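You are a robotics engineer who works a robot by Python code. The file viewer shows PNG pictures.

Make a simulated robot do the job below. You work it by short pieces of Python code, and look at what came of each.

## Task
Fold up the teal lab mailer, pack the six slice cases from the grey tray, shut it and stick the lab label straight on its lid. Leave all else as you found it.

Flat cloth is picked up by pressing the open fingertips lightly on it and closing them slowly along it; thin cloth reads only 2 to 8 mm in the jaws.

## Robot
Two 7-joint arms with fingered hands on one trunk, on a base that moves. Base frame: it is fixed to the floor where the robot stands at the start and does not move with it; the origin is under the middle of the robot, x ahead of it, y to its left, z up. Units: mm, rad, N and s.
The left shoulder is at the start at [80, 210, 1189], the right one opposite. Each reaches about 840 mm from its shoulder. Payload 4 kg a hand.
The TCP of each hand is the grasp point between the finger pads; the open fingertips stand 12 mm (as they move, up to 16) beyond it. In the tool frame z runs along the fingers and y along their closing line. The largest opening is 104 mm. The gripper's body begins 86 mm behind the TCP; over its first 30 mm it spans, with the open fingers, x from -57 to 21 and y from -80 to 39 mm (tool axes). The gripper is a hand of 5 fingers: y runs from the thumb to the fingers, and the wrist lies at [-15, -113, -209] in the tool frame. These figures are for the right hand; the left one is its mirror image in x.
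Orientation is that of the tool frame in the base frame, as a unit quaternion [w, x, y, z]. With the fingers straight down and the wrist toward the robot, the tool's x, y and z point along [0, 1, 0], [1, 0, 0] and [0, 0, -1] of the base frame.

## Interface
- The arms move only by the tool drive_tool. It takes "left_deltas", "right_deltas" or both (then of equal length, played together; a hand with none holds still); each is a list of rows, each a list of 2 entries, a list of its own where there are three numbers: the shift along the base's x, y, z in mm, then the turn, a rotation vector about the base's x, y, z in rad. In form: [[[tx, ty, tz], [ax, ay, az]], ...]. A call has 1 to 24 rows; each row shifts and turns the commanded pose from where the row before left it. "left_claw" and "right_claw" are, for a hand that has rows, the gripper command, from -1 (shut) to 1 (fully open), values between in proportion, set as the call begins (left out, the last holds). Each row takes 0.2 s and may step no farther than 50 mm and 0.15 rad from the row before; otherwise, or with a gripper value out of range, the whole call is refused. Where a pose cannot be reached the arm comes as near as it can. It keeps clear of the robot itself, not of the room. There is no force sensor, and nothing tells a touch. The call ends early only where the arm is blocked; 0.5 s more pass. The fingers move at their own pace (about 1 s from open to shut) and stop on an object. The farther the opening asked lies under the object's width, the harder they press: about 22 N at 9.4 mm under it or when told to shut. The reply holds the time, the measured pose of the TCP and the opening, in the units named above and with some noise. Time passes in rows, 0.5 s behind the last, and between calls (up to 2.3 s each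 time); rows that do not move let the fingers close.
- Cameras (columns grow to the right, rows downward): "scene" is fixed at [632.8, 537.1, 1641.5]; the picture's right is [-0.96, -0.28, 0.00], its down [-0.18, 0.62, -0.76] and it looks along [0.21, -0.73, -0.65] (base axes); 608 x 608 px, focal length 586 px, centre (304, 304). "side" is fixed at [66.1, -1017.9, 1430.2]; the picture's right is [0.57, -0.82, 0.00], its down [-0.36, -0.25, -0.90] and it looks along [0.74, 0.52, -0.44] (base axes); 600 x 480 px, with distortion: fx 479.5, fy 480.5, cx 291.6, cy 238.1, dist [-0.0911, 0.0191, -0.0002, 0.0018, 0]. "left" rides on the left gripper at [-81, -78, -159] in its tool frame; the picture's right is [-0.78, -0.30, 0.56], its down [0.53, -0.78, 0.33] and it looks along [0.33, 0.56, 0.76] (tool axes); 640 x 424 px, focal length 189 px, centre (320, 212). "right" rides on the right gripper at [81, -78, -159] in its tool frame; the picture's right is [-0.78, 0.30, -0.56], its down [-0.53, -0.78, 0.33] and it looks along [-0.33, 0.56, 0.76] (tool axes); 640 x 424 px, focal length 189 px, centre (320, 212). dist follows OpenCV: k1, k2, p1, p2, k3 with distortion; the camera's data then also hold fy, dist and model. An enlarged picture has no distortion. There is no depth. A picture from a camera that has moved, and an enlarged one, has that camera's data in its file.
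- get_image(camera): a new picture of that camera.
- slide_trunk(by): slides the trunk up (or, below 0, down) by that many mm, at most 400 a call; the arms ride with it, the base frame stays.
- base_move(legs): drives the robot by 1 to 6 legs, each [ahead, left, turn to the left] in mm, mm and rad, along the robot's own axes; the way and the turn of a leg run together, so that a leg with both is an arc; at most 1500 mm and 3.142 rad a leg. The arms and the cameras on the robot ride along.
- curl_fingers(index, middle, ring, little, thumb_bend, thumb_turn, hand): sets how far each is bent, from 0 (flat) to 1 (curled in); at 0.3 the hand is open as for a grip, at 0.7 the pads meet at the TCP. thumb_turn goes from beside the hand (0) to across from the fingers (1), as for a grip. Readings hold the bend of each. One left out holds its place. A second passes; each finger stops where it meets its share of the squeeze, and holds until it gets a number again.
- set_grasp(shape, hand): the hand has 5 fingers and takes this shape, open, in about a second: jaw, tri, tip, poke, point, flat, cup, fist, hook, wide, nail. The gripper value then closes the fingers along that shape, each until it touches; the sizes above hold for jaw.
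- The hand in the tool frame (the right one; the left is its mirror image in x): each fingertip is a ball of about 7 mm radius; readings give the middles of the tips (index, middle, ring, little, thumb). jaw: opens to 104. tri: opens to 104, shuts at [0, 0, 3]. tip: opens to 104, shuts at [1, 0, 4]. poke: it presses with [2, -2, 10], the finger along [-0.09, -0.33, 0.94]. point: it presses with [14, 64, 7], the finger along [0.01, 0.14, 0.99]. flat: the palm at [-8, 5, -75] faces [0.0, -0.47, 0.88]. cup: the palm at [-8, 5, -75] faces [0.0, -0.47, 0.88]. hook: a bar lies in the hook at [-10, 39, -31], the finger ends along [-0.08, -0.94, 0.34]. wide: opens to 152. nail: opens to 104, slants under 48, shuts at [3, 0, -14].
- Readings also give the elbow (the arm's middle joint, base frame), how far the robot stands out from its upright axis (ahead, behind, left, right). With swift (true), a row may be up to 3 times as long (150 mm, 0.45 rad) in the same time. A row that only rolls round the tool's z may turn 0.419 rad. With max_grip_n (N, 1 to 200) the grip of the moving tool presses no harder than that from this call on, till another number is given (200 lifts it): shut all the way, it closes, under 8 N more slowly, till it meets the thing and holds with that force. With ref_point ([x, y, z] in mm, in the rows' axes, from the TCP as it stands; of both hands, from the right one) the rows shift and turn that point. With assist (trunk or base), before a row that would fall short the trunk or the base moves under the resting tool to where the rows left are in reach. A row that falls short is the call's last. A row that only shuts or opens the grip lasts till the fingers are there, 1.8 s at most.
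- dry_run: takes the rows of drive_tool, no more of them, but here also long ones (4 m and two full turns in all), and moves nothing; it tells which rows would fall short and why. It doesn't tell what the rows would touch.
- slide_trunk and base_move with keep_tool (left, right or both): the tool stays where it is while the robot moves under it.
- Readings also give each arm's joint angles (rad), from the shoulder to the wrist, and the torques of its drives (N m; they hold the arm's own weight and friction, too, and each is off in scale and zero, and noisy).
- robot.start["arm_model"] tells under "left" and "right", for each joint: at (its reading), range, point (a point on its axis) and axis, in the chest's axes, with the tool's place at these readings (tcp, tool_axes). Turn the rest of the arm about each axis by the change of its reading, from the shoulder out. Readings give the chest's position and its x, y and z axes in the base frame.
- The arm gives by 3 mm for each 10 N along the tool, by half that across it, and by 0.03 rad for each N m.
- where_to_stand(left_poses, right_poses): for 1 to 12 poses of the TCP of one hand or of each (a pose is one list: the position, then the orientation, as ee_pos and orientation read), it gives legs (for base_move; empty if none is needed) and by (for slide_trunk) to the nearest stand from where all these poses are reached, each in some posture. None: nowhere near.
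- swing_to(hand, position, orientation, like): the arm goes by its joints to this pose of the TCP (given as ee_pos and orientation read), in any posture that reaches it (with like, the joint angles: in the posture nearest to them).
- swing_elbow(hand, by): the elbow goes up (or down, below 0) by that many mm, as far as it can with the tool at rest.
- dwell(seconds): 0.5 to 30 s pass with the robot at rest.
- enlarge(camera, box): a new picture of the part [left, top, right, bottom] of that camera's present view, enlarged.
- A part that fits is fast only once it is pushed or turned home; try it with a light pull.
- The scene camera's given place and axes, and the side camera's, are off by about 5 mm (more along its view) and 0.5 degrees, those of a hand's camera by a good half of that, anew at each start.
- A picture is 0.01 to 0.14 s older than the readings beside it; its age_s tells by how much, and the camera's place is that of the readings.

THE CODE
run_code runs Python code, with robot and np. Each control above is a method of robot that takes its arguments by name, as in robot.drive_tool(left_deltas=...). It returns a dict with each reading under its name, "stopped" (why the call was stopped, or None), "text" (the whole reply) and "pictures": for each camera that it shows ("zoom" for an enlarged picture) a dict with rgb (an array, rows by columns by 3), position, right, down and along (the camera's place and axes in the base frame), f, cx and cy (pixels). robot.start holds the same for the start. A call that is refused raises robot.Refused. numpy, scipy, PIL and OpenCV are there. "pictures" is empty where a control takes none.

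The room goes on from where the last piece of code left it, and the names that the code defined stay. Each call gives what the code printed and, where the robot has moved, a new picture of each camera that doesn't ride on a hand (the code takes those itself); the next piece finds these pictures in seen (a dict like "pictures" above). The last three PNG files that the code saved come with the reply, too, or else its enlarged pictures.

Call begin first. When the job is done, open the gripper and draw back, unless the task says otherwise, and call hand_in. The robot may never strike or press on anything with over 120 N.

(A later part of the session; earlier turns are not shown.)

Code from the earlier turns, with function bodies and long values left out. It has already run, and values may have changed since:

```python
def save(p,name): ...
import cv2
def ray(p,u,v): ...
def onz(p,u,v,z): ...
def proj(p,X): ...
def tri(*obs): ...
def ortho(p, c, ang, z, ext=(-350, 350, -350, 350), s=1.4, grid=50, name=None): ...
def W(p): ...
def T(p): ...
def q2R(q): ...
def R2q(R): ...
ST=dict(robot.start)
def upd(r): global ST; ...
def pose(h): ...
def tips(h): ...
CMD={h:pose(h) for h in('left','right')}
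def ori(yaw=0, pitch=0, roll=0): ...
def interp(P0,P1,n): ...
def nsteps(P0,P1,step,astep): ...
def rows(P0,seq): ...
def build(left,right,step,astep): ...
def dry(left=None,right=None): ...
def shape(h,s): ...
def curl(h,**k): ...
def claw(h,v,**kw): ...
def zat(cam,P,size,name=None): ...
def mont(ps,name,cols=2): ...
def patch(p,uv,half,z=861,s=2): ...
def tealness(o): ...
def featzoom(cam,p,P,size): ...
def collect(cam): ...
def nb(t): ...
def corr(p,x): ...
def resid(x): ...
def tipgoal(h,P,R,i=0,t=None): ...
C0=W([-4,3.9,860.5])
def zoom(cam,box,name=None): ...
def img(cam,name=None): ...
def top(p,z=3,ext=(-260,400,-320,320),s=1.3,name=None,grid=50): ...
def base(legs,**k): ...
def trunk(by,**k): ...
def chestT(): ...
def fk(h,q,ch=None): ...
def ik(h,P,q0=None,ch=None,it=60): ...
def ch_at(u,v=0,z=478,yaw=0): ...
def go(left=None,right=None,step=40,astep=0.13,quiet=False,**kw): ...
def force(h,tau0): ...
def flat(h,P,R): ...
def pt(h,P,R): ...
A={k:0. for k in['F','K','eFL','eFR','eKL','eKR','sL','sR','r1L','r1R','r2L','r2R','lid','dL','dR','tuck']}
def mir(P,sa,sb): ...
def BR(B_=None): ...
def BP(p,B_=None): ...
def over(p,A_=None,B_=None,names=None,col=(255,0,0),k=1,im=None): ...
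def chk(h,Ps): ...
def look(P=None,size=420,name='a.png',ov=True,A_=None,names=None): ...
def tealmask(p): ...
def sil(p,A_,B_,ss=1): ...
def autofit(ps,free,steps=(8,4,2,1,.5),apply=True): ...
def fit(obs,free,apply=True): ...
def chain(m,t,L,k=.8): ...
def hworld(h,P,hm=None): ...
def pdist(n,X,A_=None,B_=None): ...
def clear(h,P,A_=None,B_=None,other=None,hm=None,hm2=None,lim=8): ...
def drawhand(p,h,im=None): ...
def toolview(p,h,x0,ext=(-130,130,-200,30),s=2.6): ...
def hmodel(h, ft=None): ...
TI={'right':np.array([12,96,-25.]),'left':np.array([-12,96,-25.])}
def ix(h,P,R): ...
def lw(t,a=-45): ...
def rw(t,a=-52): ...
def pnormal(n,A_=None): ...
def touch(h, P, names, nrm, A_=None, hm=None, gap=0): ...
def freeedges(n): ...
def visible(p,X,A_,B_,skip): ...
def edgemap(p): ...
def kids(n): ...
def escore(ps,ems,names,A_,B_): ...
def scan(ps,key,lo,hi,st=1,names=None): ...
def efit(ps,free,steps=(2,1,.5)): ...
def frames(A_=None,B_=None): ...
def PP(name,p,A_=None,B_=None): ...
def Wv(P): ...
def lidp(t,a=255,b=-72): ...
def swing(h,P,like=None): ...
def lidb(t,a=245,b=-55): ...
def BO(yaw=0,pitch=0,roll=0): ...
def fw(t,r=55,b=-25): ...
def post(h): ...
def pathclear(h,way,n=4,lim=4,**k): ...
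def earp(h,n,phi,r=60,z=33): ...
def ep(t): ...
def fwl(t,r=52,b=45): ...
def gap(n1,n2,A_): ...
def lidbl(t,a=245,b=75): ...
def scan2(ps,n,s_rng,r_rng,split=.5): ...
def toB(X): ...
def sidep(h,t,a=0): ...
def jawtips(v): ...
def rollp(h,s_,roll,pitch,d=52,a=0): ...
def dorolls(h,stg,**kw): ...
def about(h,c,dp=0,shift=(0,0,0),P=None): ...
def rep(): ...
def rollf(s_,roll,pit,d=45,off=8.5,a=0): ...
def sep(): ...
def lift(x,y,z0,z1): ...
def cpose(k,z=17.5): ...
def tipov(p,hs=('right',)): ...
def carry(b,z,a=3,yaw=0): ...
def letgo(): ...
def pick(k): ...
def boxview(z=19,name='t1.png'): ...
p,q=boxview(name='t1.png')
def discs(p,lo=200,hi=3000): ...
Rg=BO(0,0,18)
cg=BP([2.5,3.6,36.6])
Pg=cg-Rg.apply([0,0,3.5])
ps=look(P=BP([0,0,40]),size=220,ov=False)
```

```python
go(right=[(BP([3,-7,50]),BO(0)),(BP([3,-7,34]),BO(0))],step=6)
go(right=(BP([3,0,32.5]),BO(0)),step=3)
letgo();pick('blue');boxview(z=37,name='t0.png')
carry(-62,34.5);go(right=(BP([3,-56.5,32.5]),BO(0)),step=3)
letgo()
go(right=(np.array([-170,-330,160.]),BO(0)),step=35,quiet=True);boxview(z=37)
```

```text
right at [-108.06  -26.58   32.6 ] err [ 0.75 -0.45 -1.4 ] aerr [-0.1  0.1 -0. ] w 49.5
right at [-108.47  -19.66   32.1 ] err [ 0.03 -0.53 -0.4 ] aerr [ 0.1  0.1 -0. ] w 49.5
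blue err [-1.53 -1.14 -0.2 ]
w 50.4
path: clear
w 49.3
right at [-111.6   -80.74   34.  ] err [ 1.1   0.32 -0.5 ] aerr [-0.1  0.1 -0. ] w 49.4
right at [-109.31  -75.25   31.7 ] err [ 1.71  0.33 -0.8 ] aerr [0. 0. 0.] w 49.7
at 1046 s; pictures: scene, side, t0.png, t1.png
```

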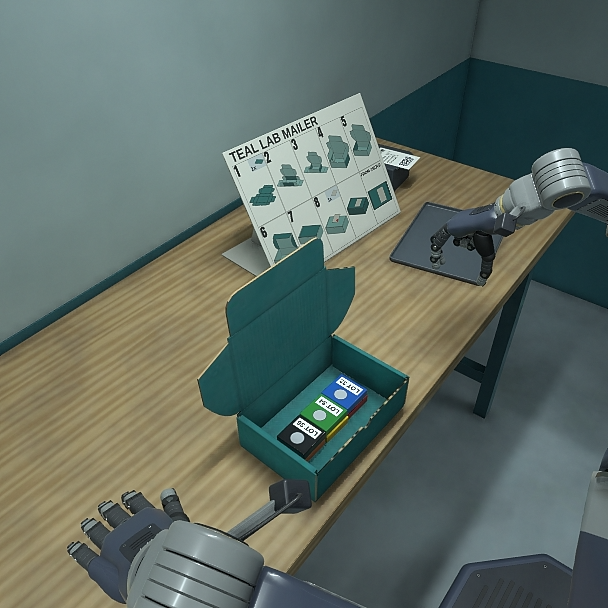

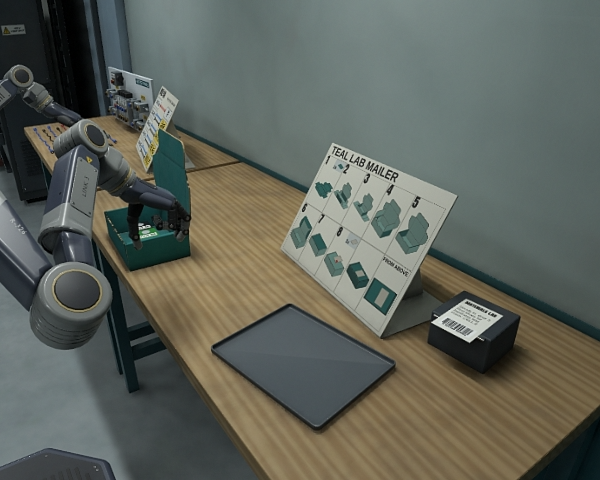

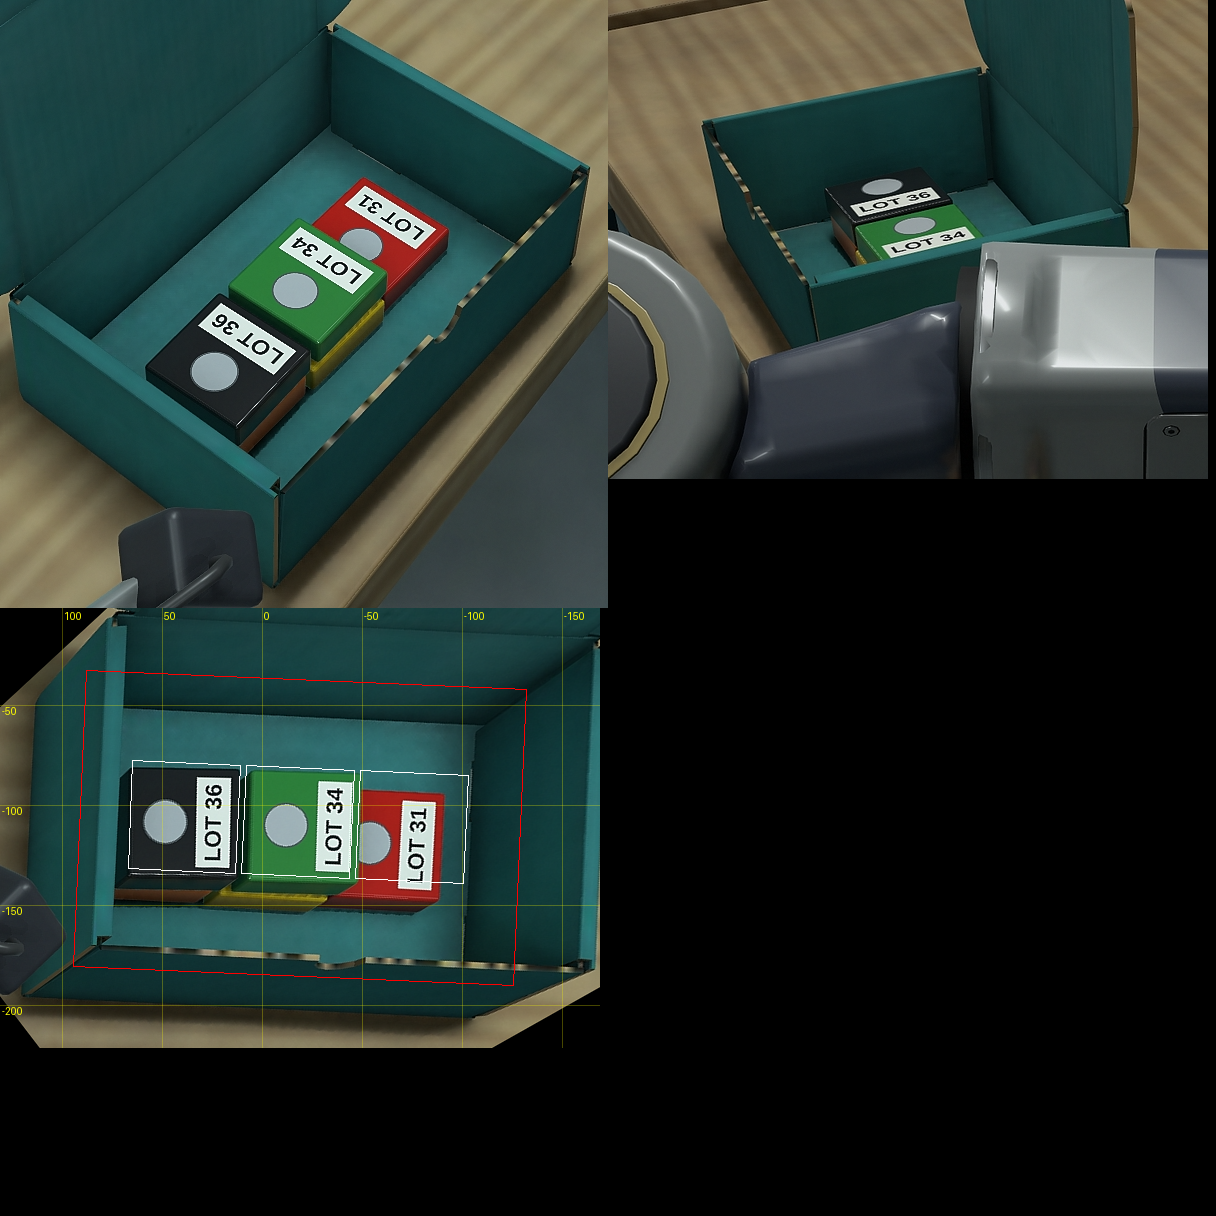

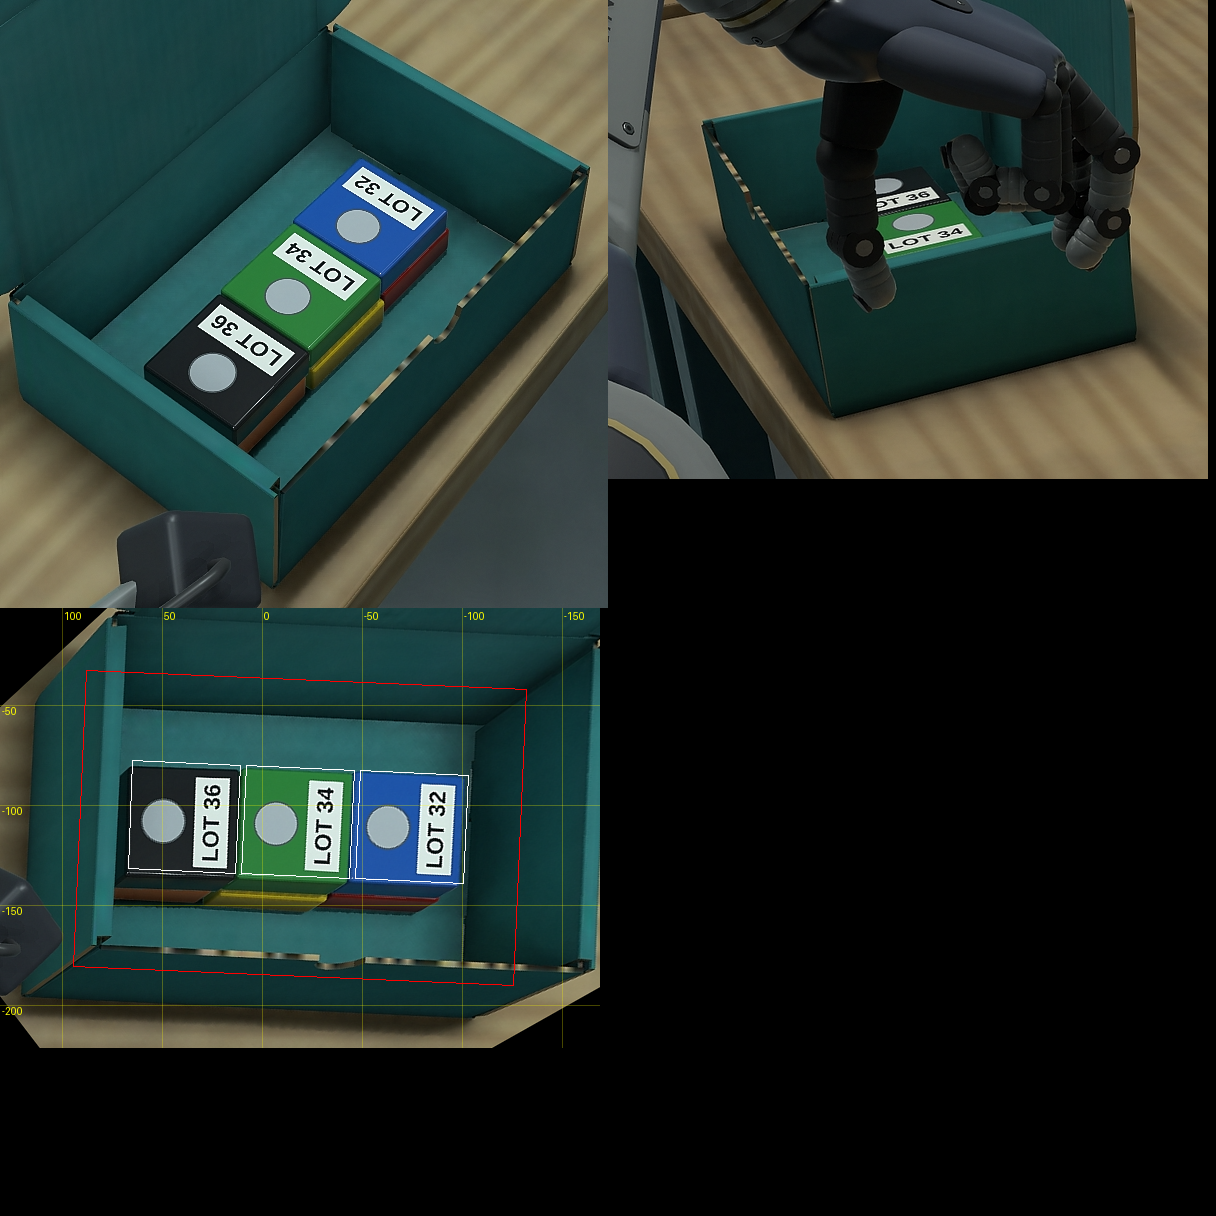

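```python
go(right=(np.array([-230,-600,200.]),ori(20,0)),step=35,quiet=True)
base([[0,160,0]])
shape('left','jaw');claw('left',.68,max_grip_n=200)
shape('right','point');curl('right',index=0);upd(robot.dwell(seconds=1))
print(ST['right_fingertips'],ST['left_fingertips'])
ps=look(ov=False);efit(ps,['u','v','yaw','F','K','lid','dL','dR','tuck']);mont([over(p) for p in ps],'a.png')
hold={'left':(BP([0,0,12]),BO(0)),'right':(BP([0,0,12]),BO(0))}
print(clear('left',hold['left'],lim=15));chk('left',[hold['left']])
def dustp(h,th,K_=None,lid=None,s=35,d=36,yaw=72,pit=18):
    n='R' if h=='right' else 'L';sg=1 if n=='L' else -1
    c=np.cos(np.radians(th));A_={'d'+n:th,'K':K_ if K_ is not None else (85+4*max(0,c)),'lid':lid if lid is not None else 2.5+7*c}
    P=ix(h,PP('d'+n,[148+s,sg*(107+d),-8.5],A_),BO(-sg*yaw,pit));nr=pnormal('d'+n,A_)
    return touch(h,(P[0]+nr*25,P[1]),['d'+n],nr,A_),A_
for th in (13,30,50,70,90,110,125):
    P,A_=dustp('right',th);q,e,a=ik('right',P);print(th,toB(P[0]+P[1].apply(TI['right'])),round(e),q.round(2),clear('right',P,A_,other=hold['left'],lim=10),'|',clear('left',hold['left'],A_,other=P,lim=1))
```

```text
robot [-593.27  -24.88] -0.3222309826807102
[[11.4, 87.7, -15.0], [-10.4, -6.4, -56.9], [-25.2, -10.3, -59.4], [-37.7, -10.5, -65.7], [18.2, 30.6, -26.4]] [[-6.1, 50.9, 4.4], [10.6, 50.6, 3.8], [27.3, 51.7, -0.1], [42.9, 51.8, -16.1], [-0.3, -52.3, 3.1]]
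{'u': -111.5, 'v': -19.0, 'yaw': -2.7, 'F': 89.0, 'K': 85.0, 'lid': 2.5, 'dL': 1.5, 'dR': 13.0, 'tuck': -1.0} 196
base:ixT -2, F:thT 15, K:mi2 12, TABLE:ixT 1
left [(0, 0)] [ 0.31  0.55 -1.23  1.58  0.01 -1.37  0.94]
13 [  73.8  -144.28  108.33] 0 [ 0.97  0.85 -1.13  1.12  1.68 -1.29 -1.37] dR:ixT 0 | base:ixT -2, TABLE:ixT 1
30 [  62.65 -142.17  106.86] 0 [ 1.01  0.82 -1.15  1.18  1.66 -1.29 -1.35] dR:ixT 0 | base:ixT -2, TABLE:ixT 1
50 [  52.59 -134.71  106.43] 0 [ 1.04  0.79 -1.18  1.24  1.64 -1.28 -1.32] dR:ixT 0 | base:ixT -2, TABLE:ixT 1
70 [  47.48 -123.47  107.64] 0 [ 1.05  0.78 -1.19  1.28  1.62 -1.27 -1.29] dR:ixT 0 | base:ixT -2, TABLE:ixT 1
90 [  47.84 -110.75  109.76] 0 [ 1.03  0.77 -1.2   1.3   1.6  -1.25 -1.26] dR:ixT -0 | base:ixT -2, TABLE:ixT 1
110 [ 50.17 -98.52 111.1 ] 0 [ 1.01  0.77 -1.2   1.31  1.59 -1.23 -1.23] dR:ixT -0 | base:ixT -2, TABLE:ixT 1
125 [ 54.17 -90.34 111.66] 0 [ 0.98  0.77 -1.19  1.31  1.59 -1.21 -1.22] dR:ixT -0 | base:ixT -2, TABLE:ixT 1
at 1057 s; pictures: scene, side, a.png
```

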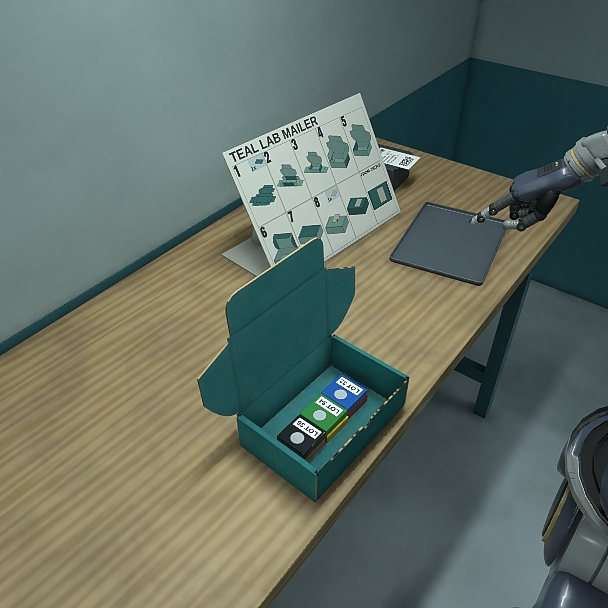

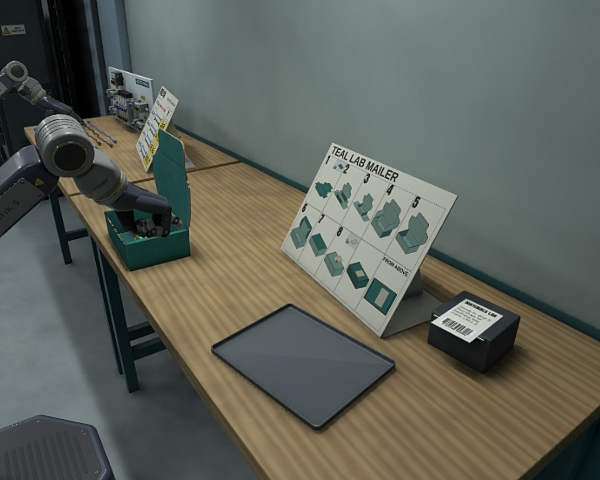

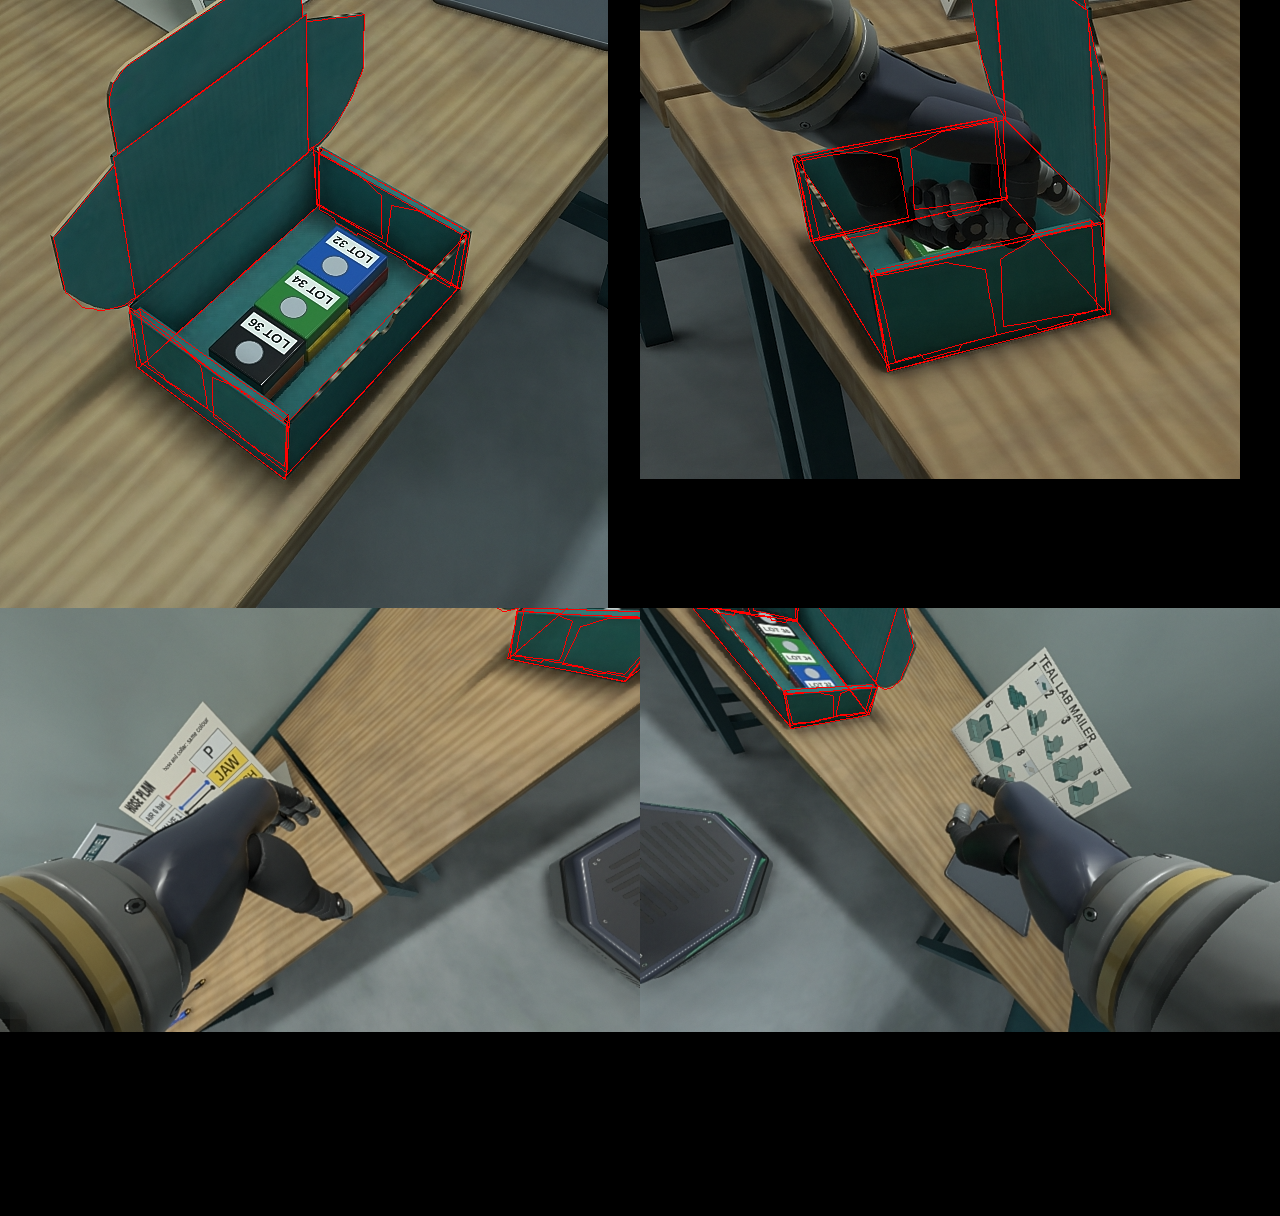

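```python
curl('right',index=0)
def holdon(h,b=0,zc=-1):
    sg=1 if h=='left' else -1
    way=[(np.array([-170,sg*260,170.]),BO(0)),(BP([-8,b,130]),BO(0)),(BP([-1,b,60]),BO(0)),(BP([-1,b,22]),BO(0))]
    pathclear(h,way,lim=6);go(**{h:way,h+'_claw':.68},step=30,quiet=True);t0=np.array(ST[h+'_joint torques'])
    go(**{h:(BP([-1,b,zc]),BO(0))},step=6);print('hold force',force(h,t0).round(0),toB(tips(h)))
holdon('left')
print(ST['right_fingertips'])
P0,A_=dustp('right',13,K_=85,lid=2.5)
way=[(P0[0]+[10,-110,30],P0[1]),(P0[0]+[12,-40,0],P0[1]),(P0[0]+[8,0,0],P0[1])]
pathclear('right',way,lim=6);go(right=way,step=25)
print(toB(tips('right')[0]));tauR=np.array(ST['right_joint torques'])
ps=look(P=BP([50,-80,100]),size=350,ov=True)
```

```text
path: clear
left at [-109.46  -22.93   12.6 ] err [ 3.04 -3.98 13.6 ] aerr [-0.2 -0.9  0. ] w 86.8
hold force [-8.  4. 31.] [[ 53.18  -9.92   8.98]
 [ 50.96   6.48  10.  ]
 [ 53.9   23.49  13.4 ]
 [ 53.76  39.13  29.36]
 [-52.04  -3.16   9.48]]
[[12.4, 96.5, -24.8], [-10.4, -6.4, -56.9], [-25.2, -10.3, -59.4], [-37.7, -10.5, -65.7], [18.2, 30.6, -26.4]]
path: clear
right at [ -40.14 -250.5    55.  ] err [ 2.39 -0.68  0.35] aerr [ 0.1 -0.1 -0.1] w 50.5
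[  96.37 -144.17  108.58]
at 1070 s; pictures: scene, side, a.png
```

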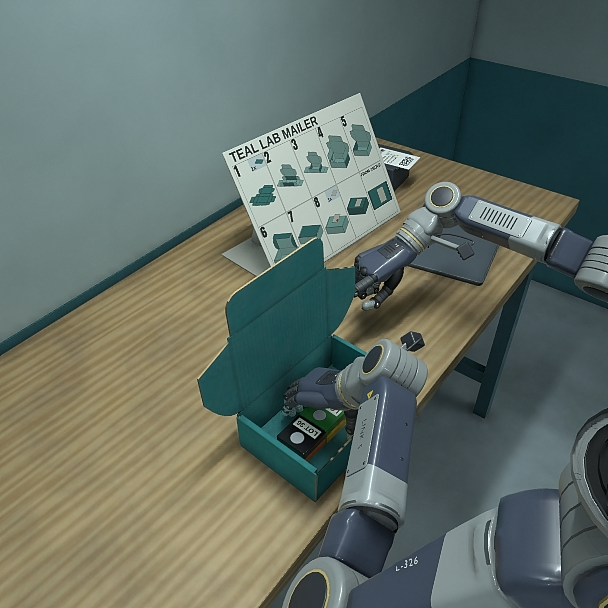

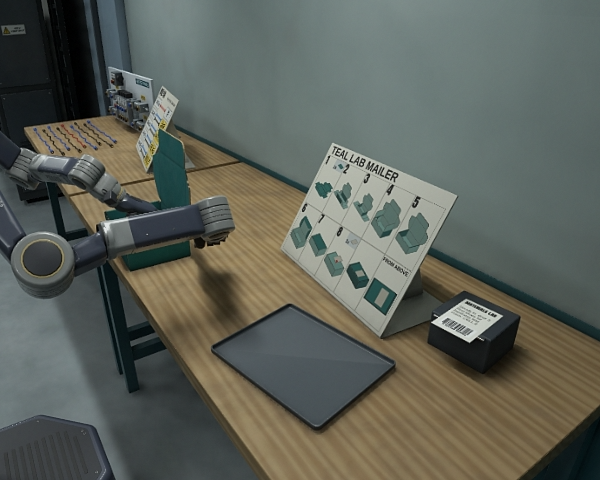

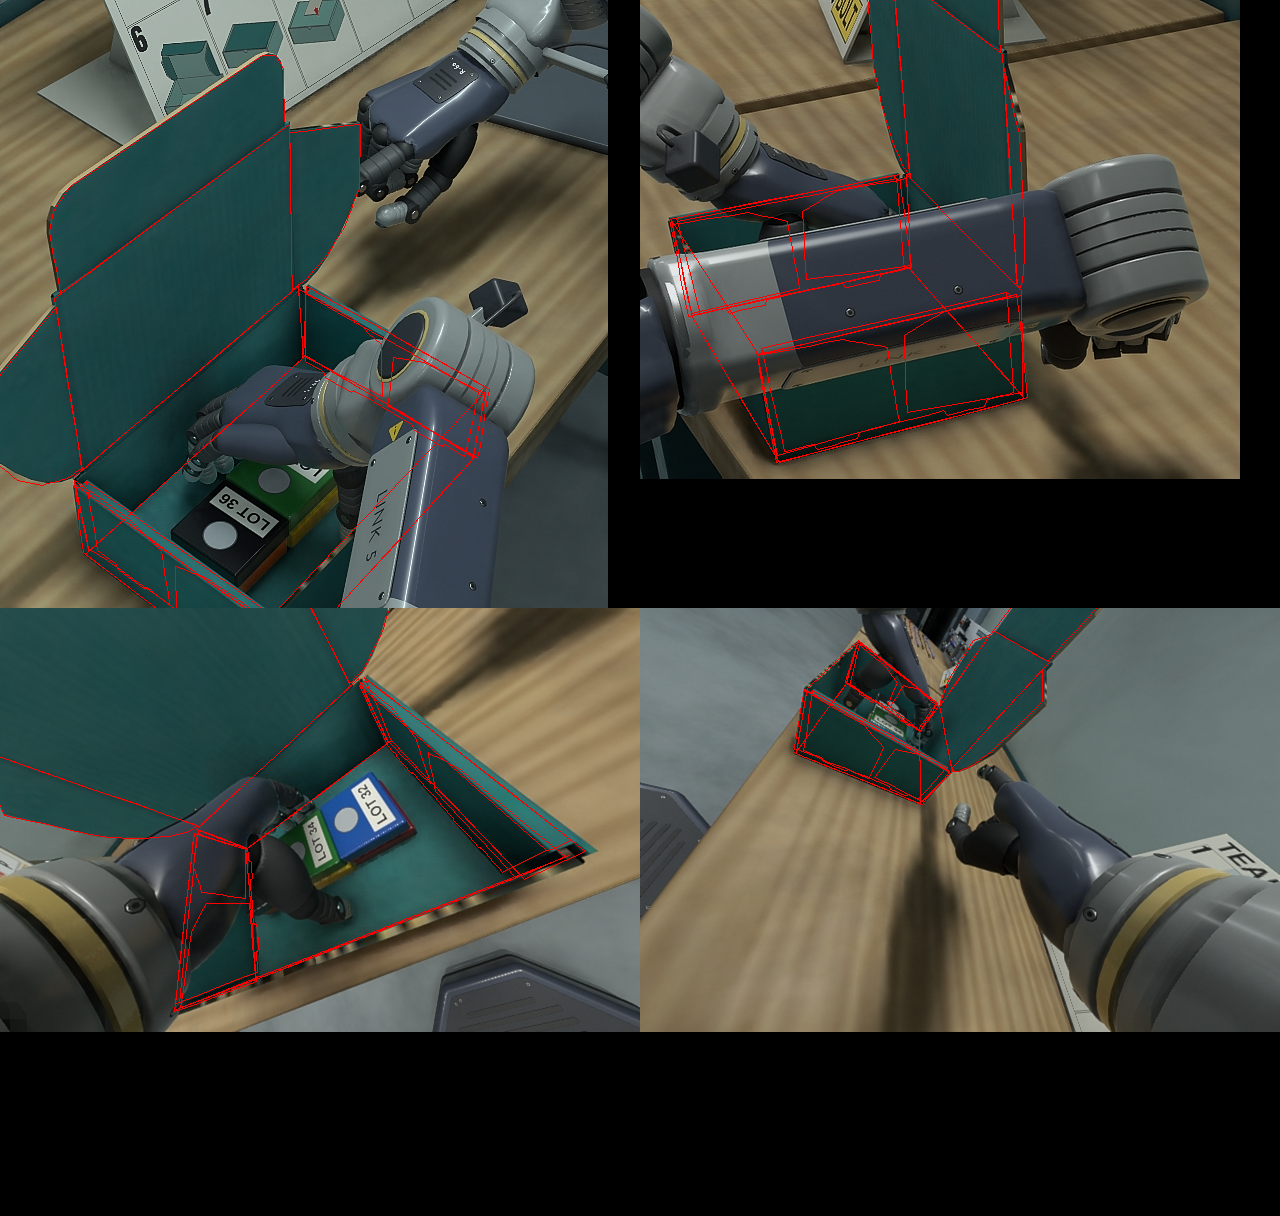

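```python
def scan3(ps,n,d_rng,l_rng,K_rng=(85,87.5,90)):
    ems=[edgemap(p) for p in ps];best=None
    for K_ in K_rng:
        for l_ in l_rng:
            A_={'K':K_,'lid':l_};c_=escore(ps,ems,['K','lid','tuck','dL' if n=='dR' else 'dR'] if n!='tuck' else ['K','lid','dL','dR'],A_,None)
            if best is None or c_>best[0]: best=(c_,A_)
    A.update({k:float(v) for k,v in best[1].items()});print(best[1]);scan(ps,n,d_rng[0],d_rng[1])
for th in (13,25,38,50):
    P,A_=dustp('right',th);go(right=P,step=5,quiet=True);print(th,toB(tips('right')[0]),force('right',tauR).round(0))
ps=look(P=BP([50,-60,130]),size=400,ov=False);scan3(ps,'dR',(0,100),np.arange(-10,35,1.5));efit(ps,['u','v','yaw','K','lid','dR']);mont([over(p) for p in ps],'a.png')
```

```text
13 [  74.2  -145.96  105.47] [ 4. -1.  1.]
25 [  69.25 -145.98  105.01] [ 3. -2.  0.]
38 [  60.56 -143.85  104.09] [ 3. -3.  1.]
50 [  57.06 -139.52  104.2 ] [ 4. -6.  1.]
{'K': 87.5, 'lid': np.float64(9.5)}
dR 39.0 score 35.1 (median 3.6)
{'u': -111.5, 'v': -18.0, 'yaw': -2.7, 'K': 87.5, 'lid': 9.5, 'dR': 39.0} 250
at 1074 s; pictures: scene, side, a.png
```

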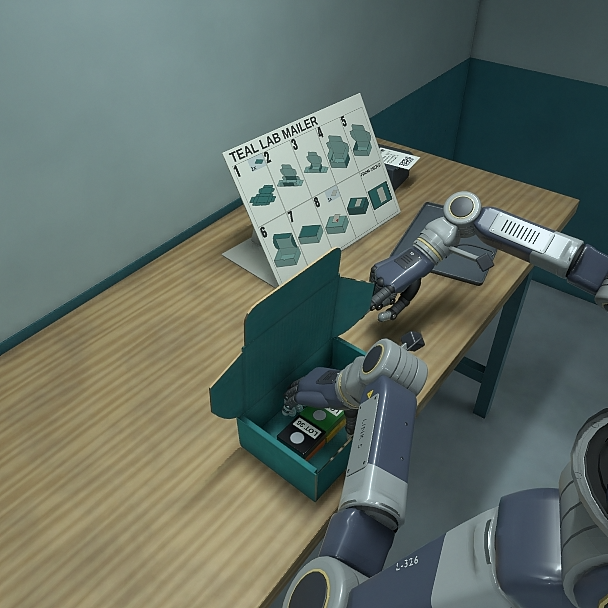

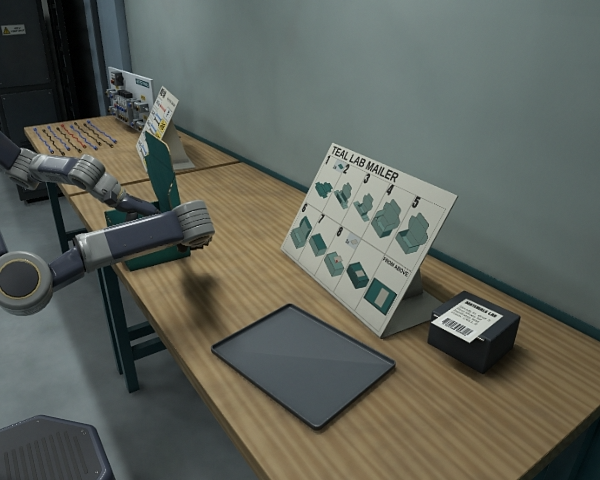

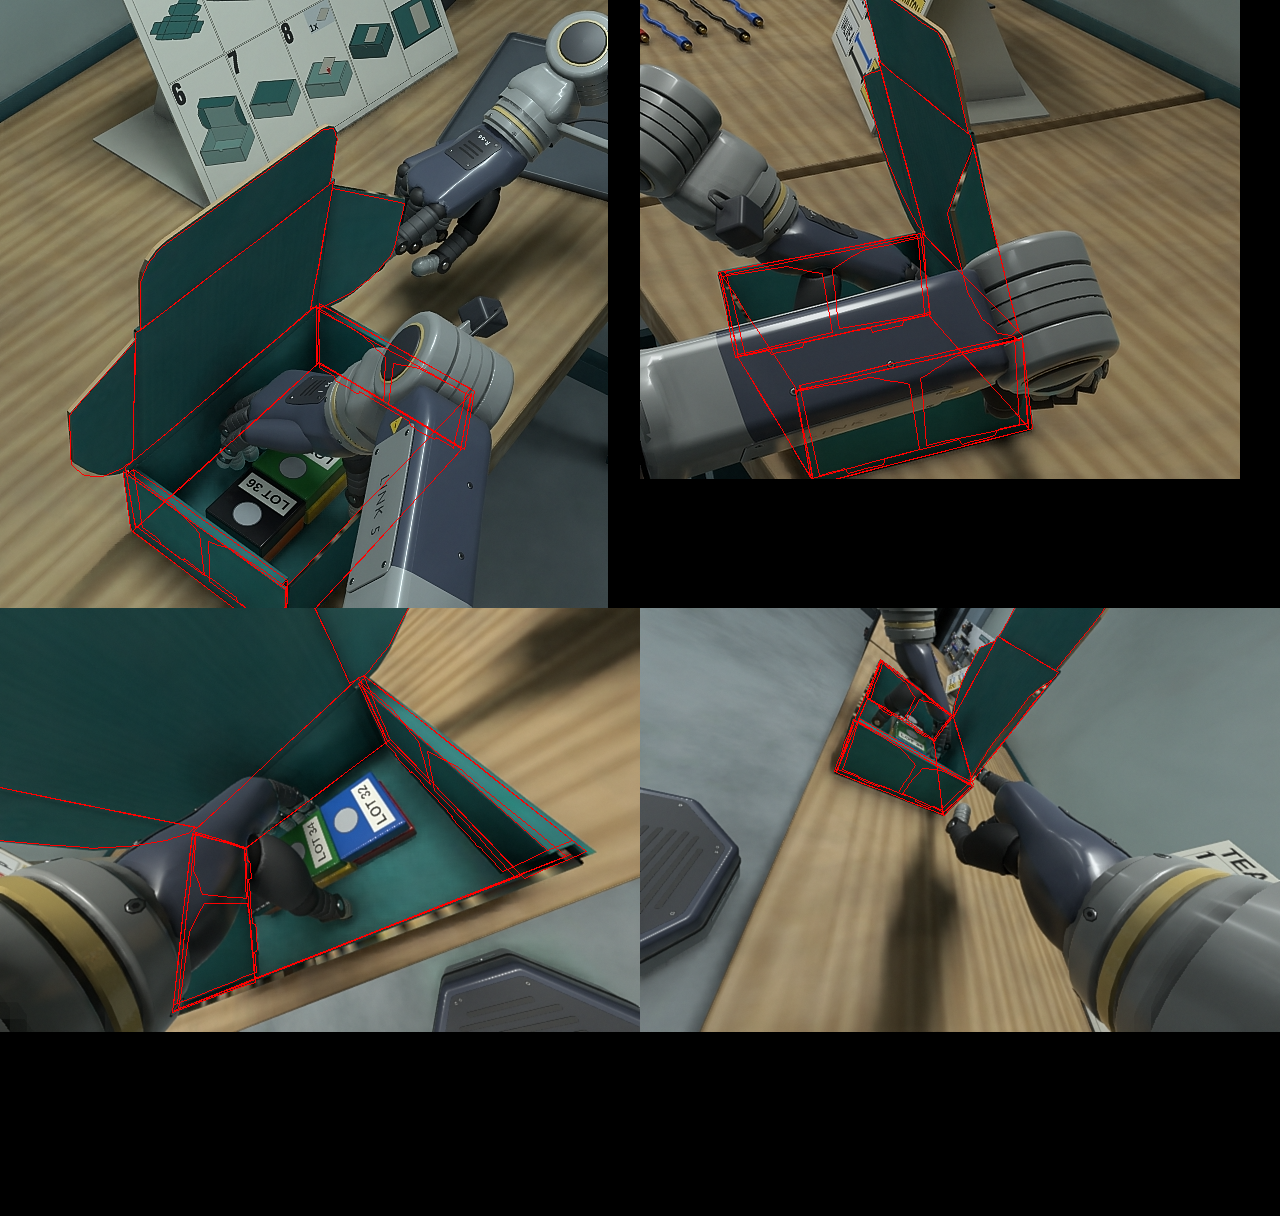

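```python
for th in (60,72,84,96,108):
    P,A_=dustp('right',th,s=43,d=39);go(right=(P[0]+[-3,0,0],P[1]),step=5,quiet=True);print(th,toB(tips('right')[0]),force('right',tauR).round(0))
ps=look(P=BP([50,-60,130]),size=400,ov=False);scan3(ps,'dR',(40,140),np.arange(-10,35,1.5));efit(ps,['u','v','yaw','K','lid','dR']);mont([over(p) for p in ps],'a.png')
```

```text
60 [  50.31 -140.28  108.56] [ 6. -5. -0.]
72 [  44.56 -129.84  108.42] [ 2. -5.  2.]
84 [  41.71 -121.02  116.32] [ 2. -6.  1.]
96 [  44.62 -117.83  115.61] [-0. -5.  3.]
108 [  45.51 -108.27  117.05] [-1. -5.  3.]
{'K': 87.5, 'lid': np.float64(5.0)}
dR 108.0 score 30.3 (median 4.6)
{'u': -111.5, 'v': -18.0, 'yaw': -2.7, 'K': 87.5, 'lid': 5.0, 'dR': 108.5} 241
at 1079 s; pictures: scene, side, a.png
```

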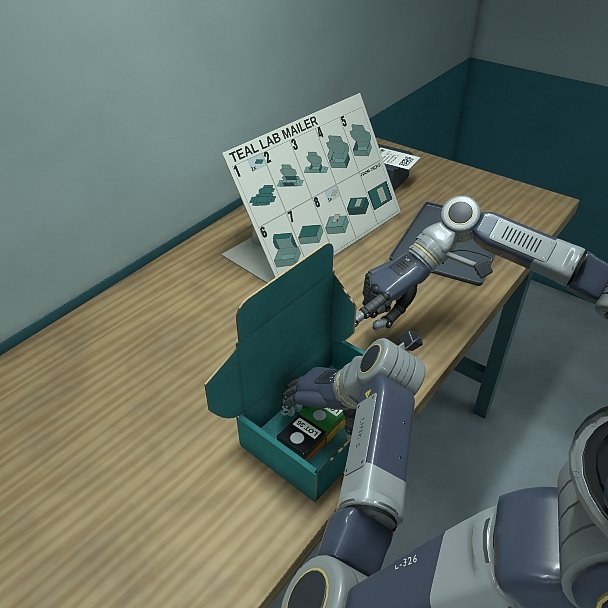

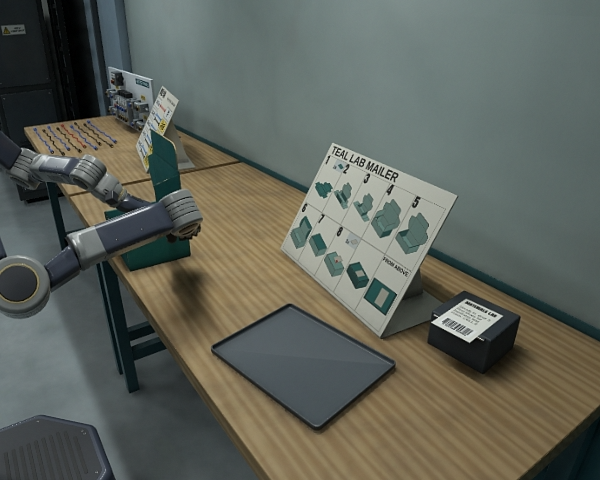

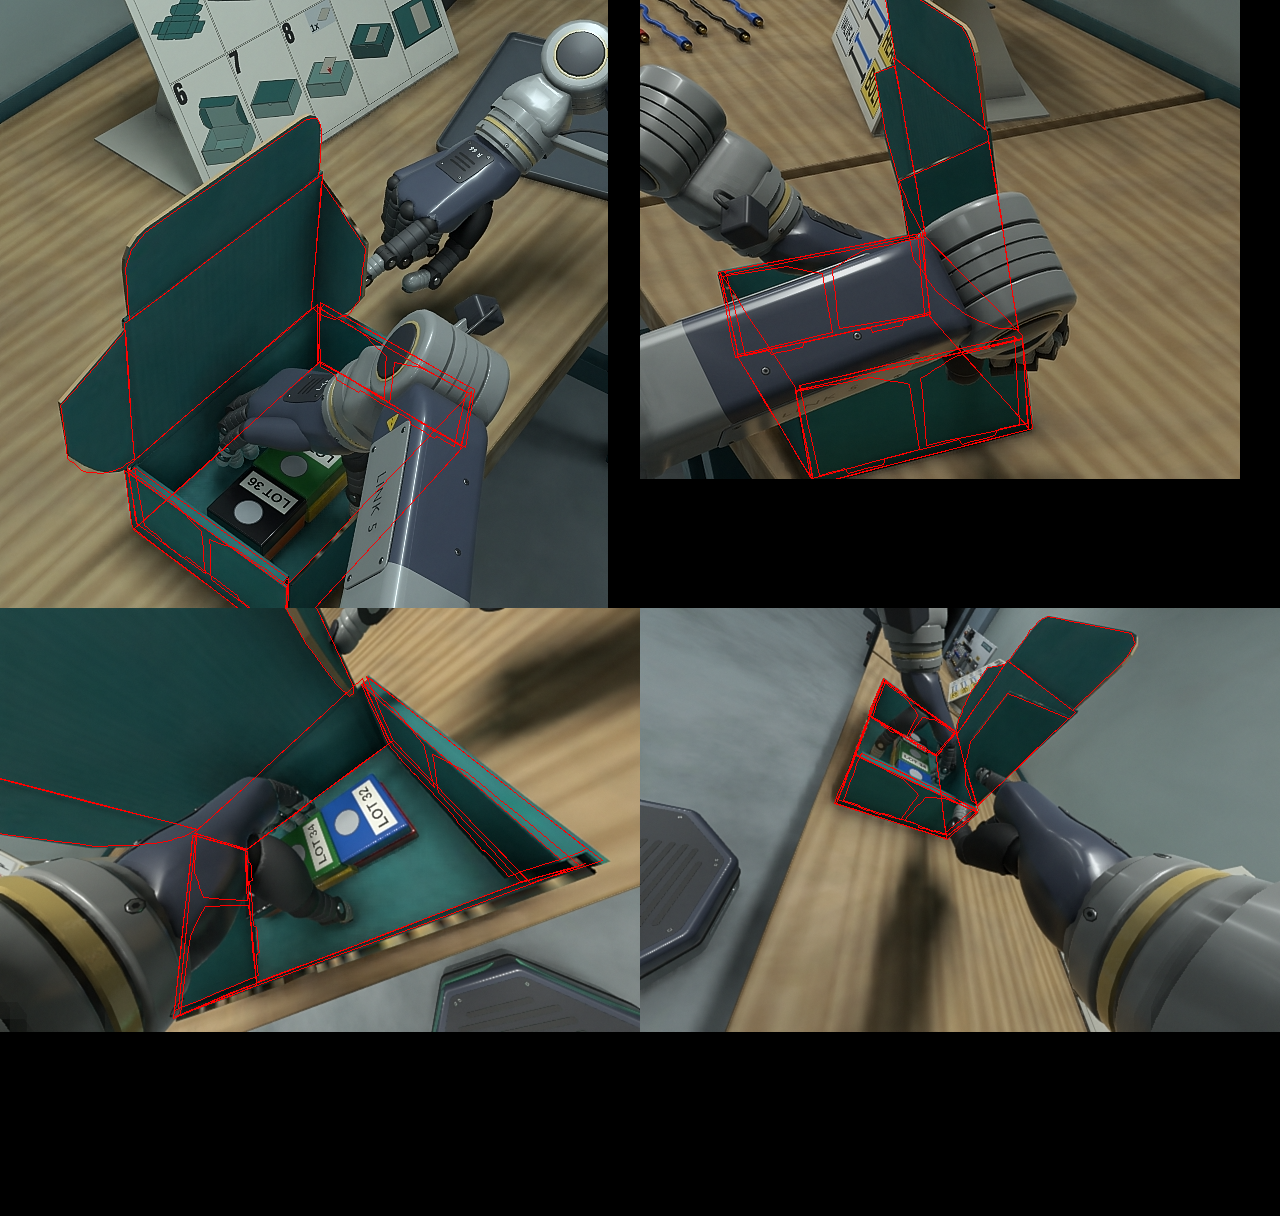

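```python
for th in (118,128):
    P,A_=dustp('right',th,s=43,d=39,K_=86.5,lid=3);go(right=(P[0]+[-1,2,0],P[1]),step=5,quiet=True);print(th,toB(tips('right')[0]),force('right',tauR).round(0))
ps=look(P=BP([50,-60,130]),size=400,ov=False);scan3(ps,'dR',(40,160),np.arange(-10,35,1.5))
upd(robot.dwell(seconds=2))
go(right=(CMD['right'][0]+[-10,-60,5],None),step=12,quiet=True);upd(robot.dwell(seconds=1))
ps=look(P=BP([50,-60,130]),size=400,ov=False);scan3(ps,'dR',(40,140),np.arange(-10,35,1.5));efit(ps,['u','v','yaw','K','lid','dR']);mont([over(p) for p in ps],'a.png')
```

```text
118 [ 45.75 -98.28 118.05] [-1. -6.  3.]
128 [ 38.79 -92.68 114.72] [-0. -5.  2.]
{'K': 87.5, 'lid': np.float64(0.5)}
dR 125.0 score 23.0 (median 2.6)
{'K': 85, 'lid': np.float64(0.5)}
dR 92.0 score 37.9 (median 11.2)
{'u': -112.0, 'v': -18.5, 'yaw': -2.7, 'K': 85.0, 'lid': 0.5, 'dR': 93.5} 275
at 1086 s; pictures: scene, side, a.png
```

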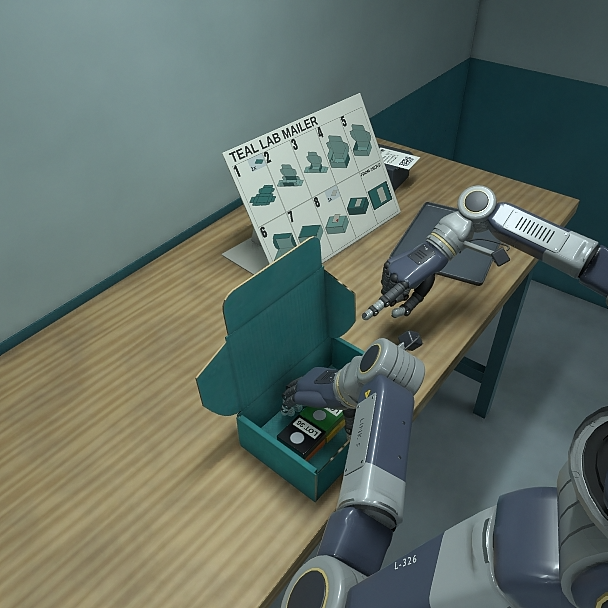

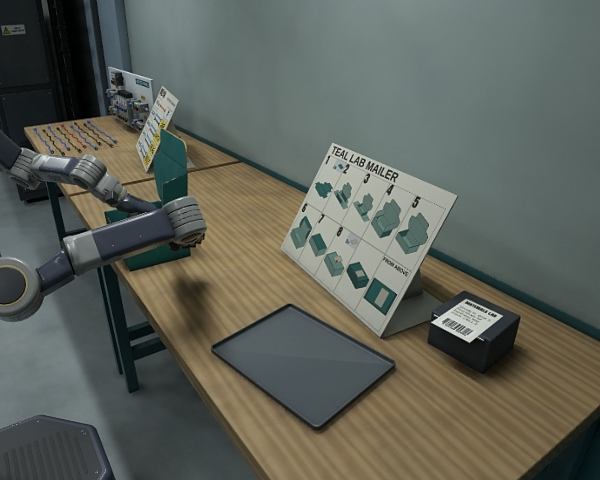

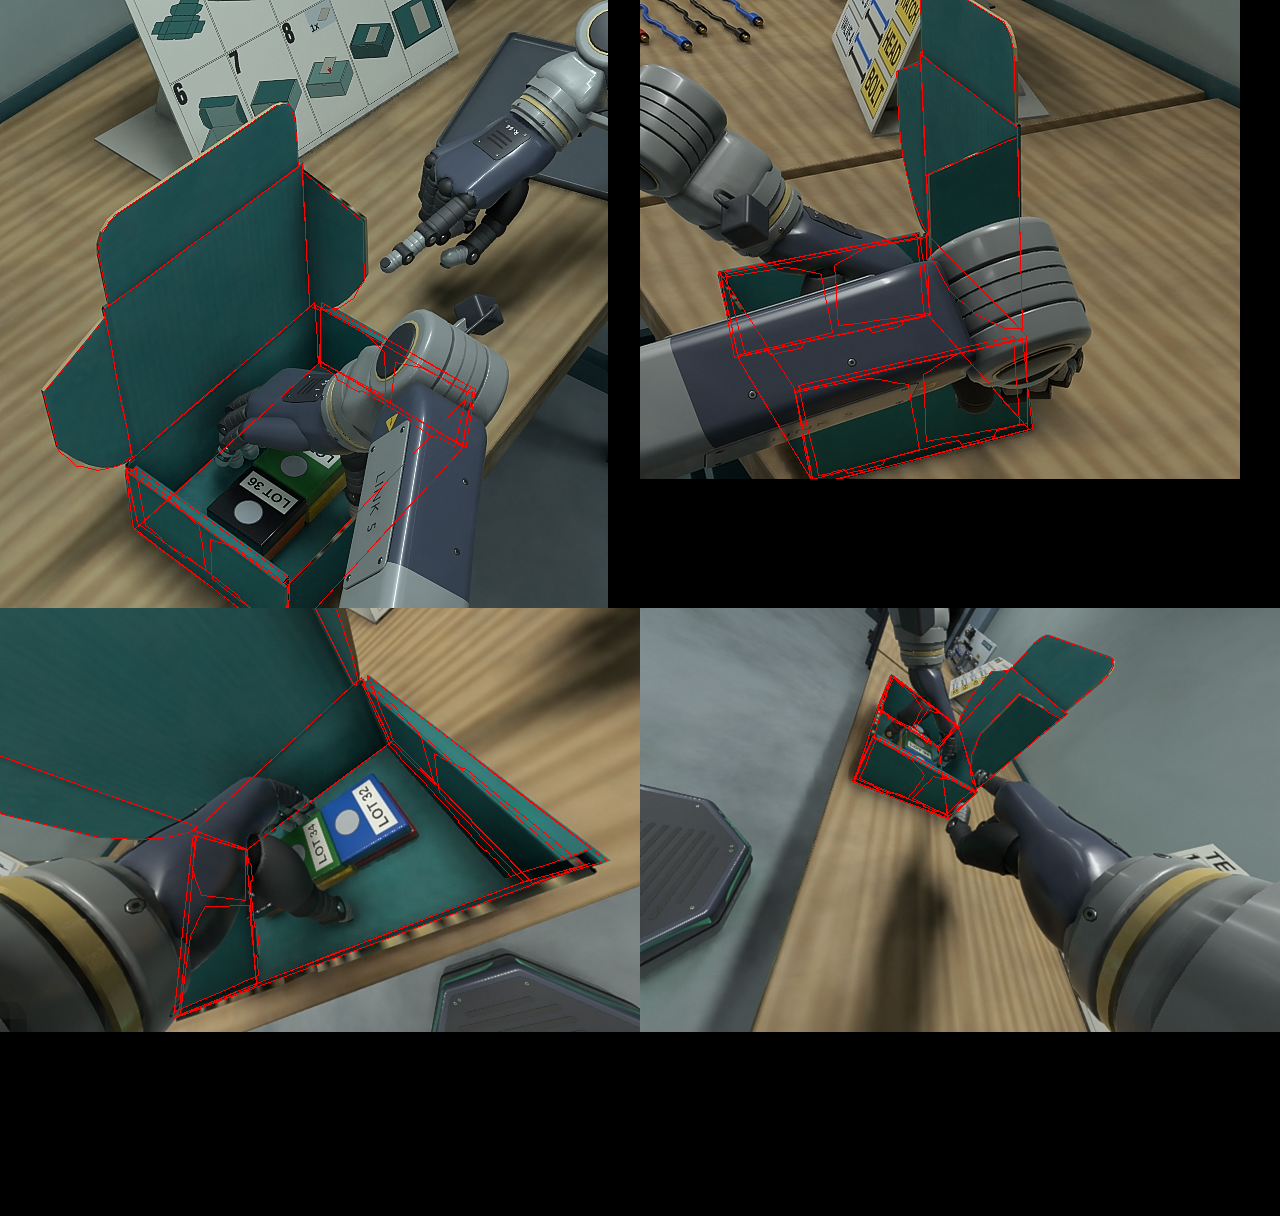

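```python
def holdoff(h,out):
    go(**{h:[(BP([-1,0,30]),None)]},step=10,quiet=True)
    way=[(BP([-3,0,100]),None),(BP([-60,0,150]),None),out];pathclear(h,way,lim=6);go(**{h:way},step=30,quiet=True)
def holdon(h,b=0,zc=0):
    sg=1 if h=='left' else -1
    way=[(BP([-70,sg*230,170]),BO(0)),(BP([-60,b,150]),BO(0)),(BP([-3,b,100]),BO(0)),(BP([-1,b,22]),BO(0))]
    pathclear(h,way,lim=6);go(**{h:way,h+'_claw':.68},step=30,quiet=True);t0=np.array(ST[h+'_joint torques'])
    go(**{h:(BP([-1,b,zc]),BO(0))},step=6);print('hold force',force(h,t0).round(0),toB(tips(h)))
go(right=(BP([-60,-340,160]),BO(30,0)),step=35,quiet=True)
holdoff('left',(BP([-70,330,160]),BO(-30,0)))
shape('right','jaw');claw('right',.68,max_grip_n=200)
shape('left','point');upd(robot.dwell(seconds=1));curl('left',index=0);curl('left',index=0)
holdon('right')
print(ST['left_fingertips'])
ps=look(P=BP([50,60,130]),size=400,ov=False);efit(ps,['u','v','yaw','K','lid','dL'])
P0,A_=dustp('left',1,K_=85,lid=.5,s=40,d=36)
way=[(P0[0]+[10,110,30],P0[1]),(P0[0]+[14,40,0],P0[1]),(P0[0]+[8,0,0],P0[1])]
pathclear('left',way,lim=6);chk('left',way);go(left=way,step=25)
print(toB(tips('left')[0]));tauL=np.array(ST['left_joint torques'])
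ps=look(P=BP([50,80,100]),size=350,ov=True)
```

```text
path: clear
path: clear
right at [-109.76  -20.48   12.6 ] err [ 3.24 -2.03 12.6 ] aerr [-0.  -1.  -0.1] w 86.3
hold force [-1. -3. 32.] [[ 52.99   4.21  10.07]
 [ 50.86 -13.08   9.93]
 [ 54.86 -29.4   13.38]
 [ 51.05 -44.8   28.91]
 [-51.33  -2.24   9.58]]
[[-11.5, 95.9, -24.4], [10.4, -6.6, -58.0], [26.0, -9.3, -63.6], [36.9, -9.4, -67.3], [-17.8, 30.2, -27.1]]
{'u': -112.0, 'v': -19.5, 'yaw': -2.7, 'K': 85.0, 'lid': 0.5, 'dL': 1.5} 268
path: clear
left [(0, 0), (0, 0), (0, 0)] [ 0.7   1.02 -1.05  0.72  1.8  -1.36 -1.56]
left at [ -8.1  199.44  59.3 ] err [-0.61 -3.22  0.82] aerr [ 0.  -0.3  0.2] w 51.0
[109.14 140.65 111.92]
at 1112 s; pictures: scene, side, a.png
```

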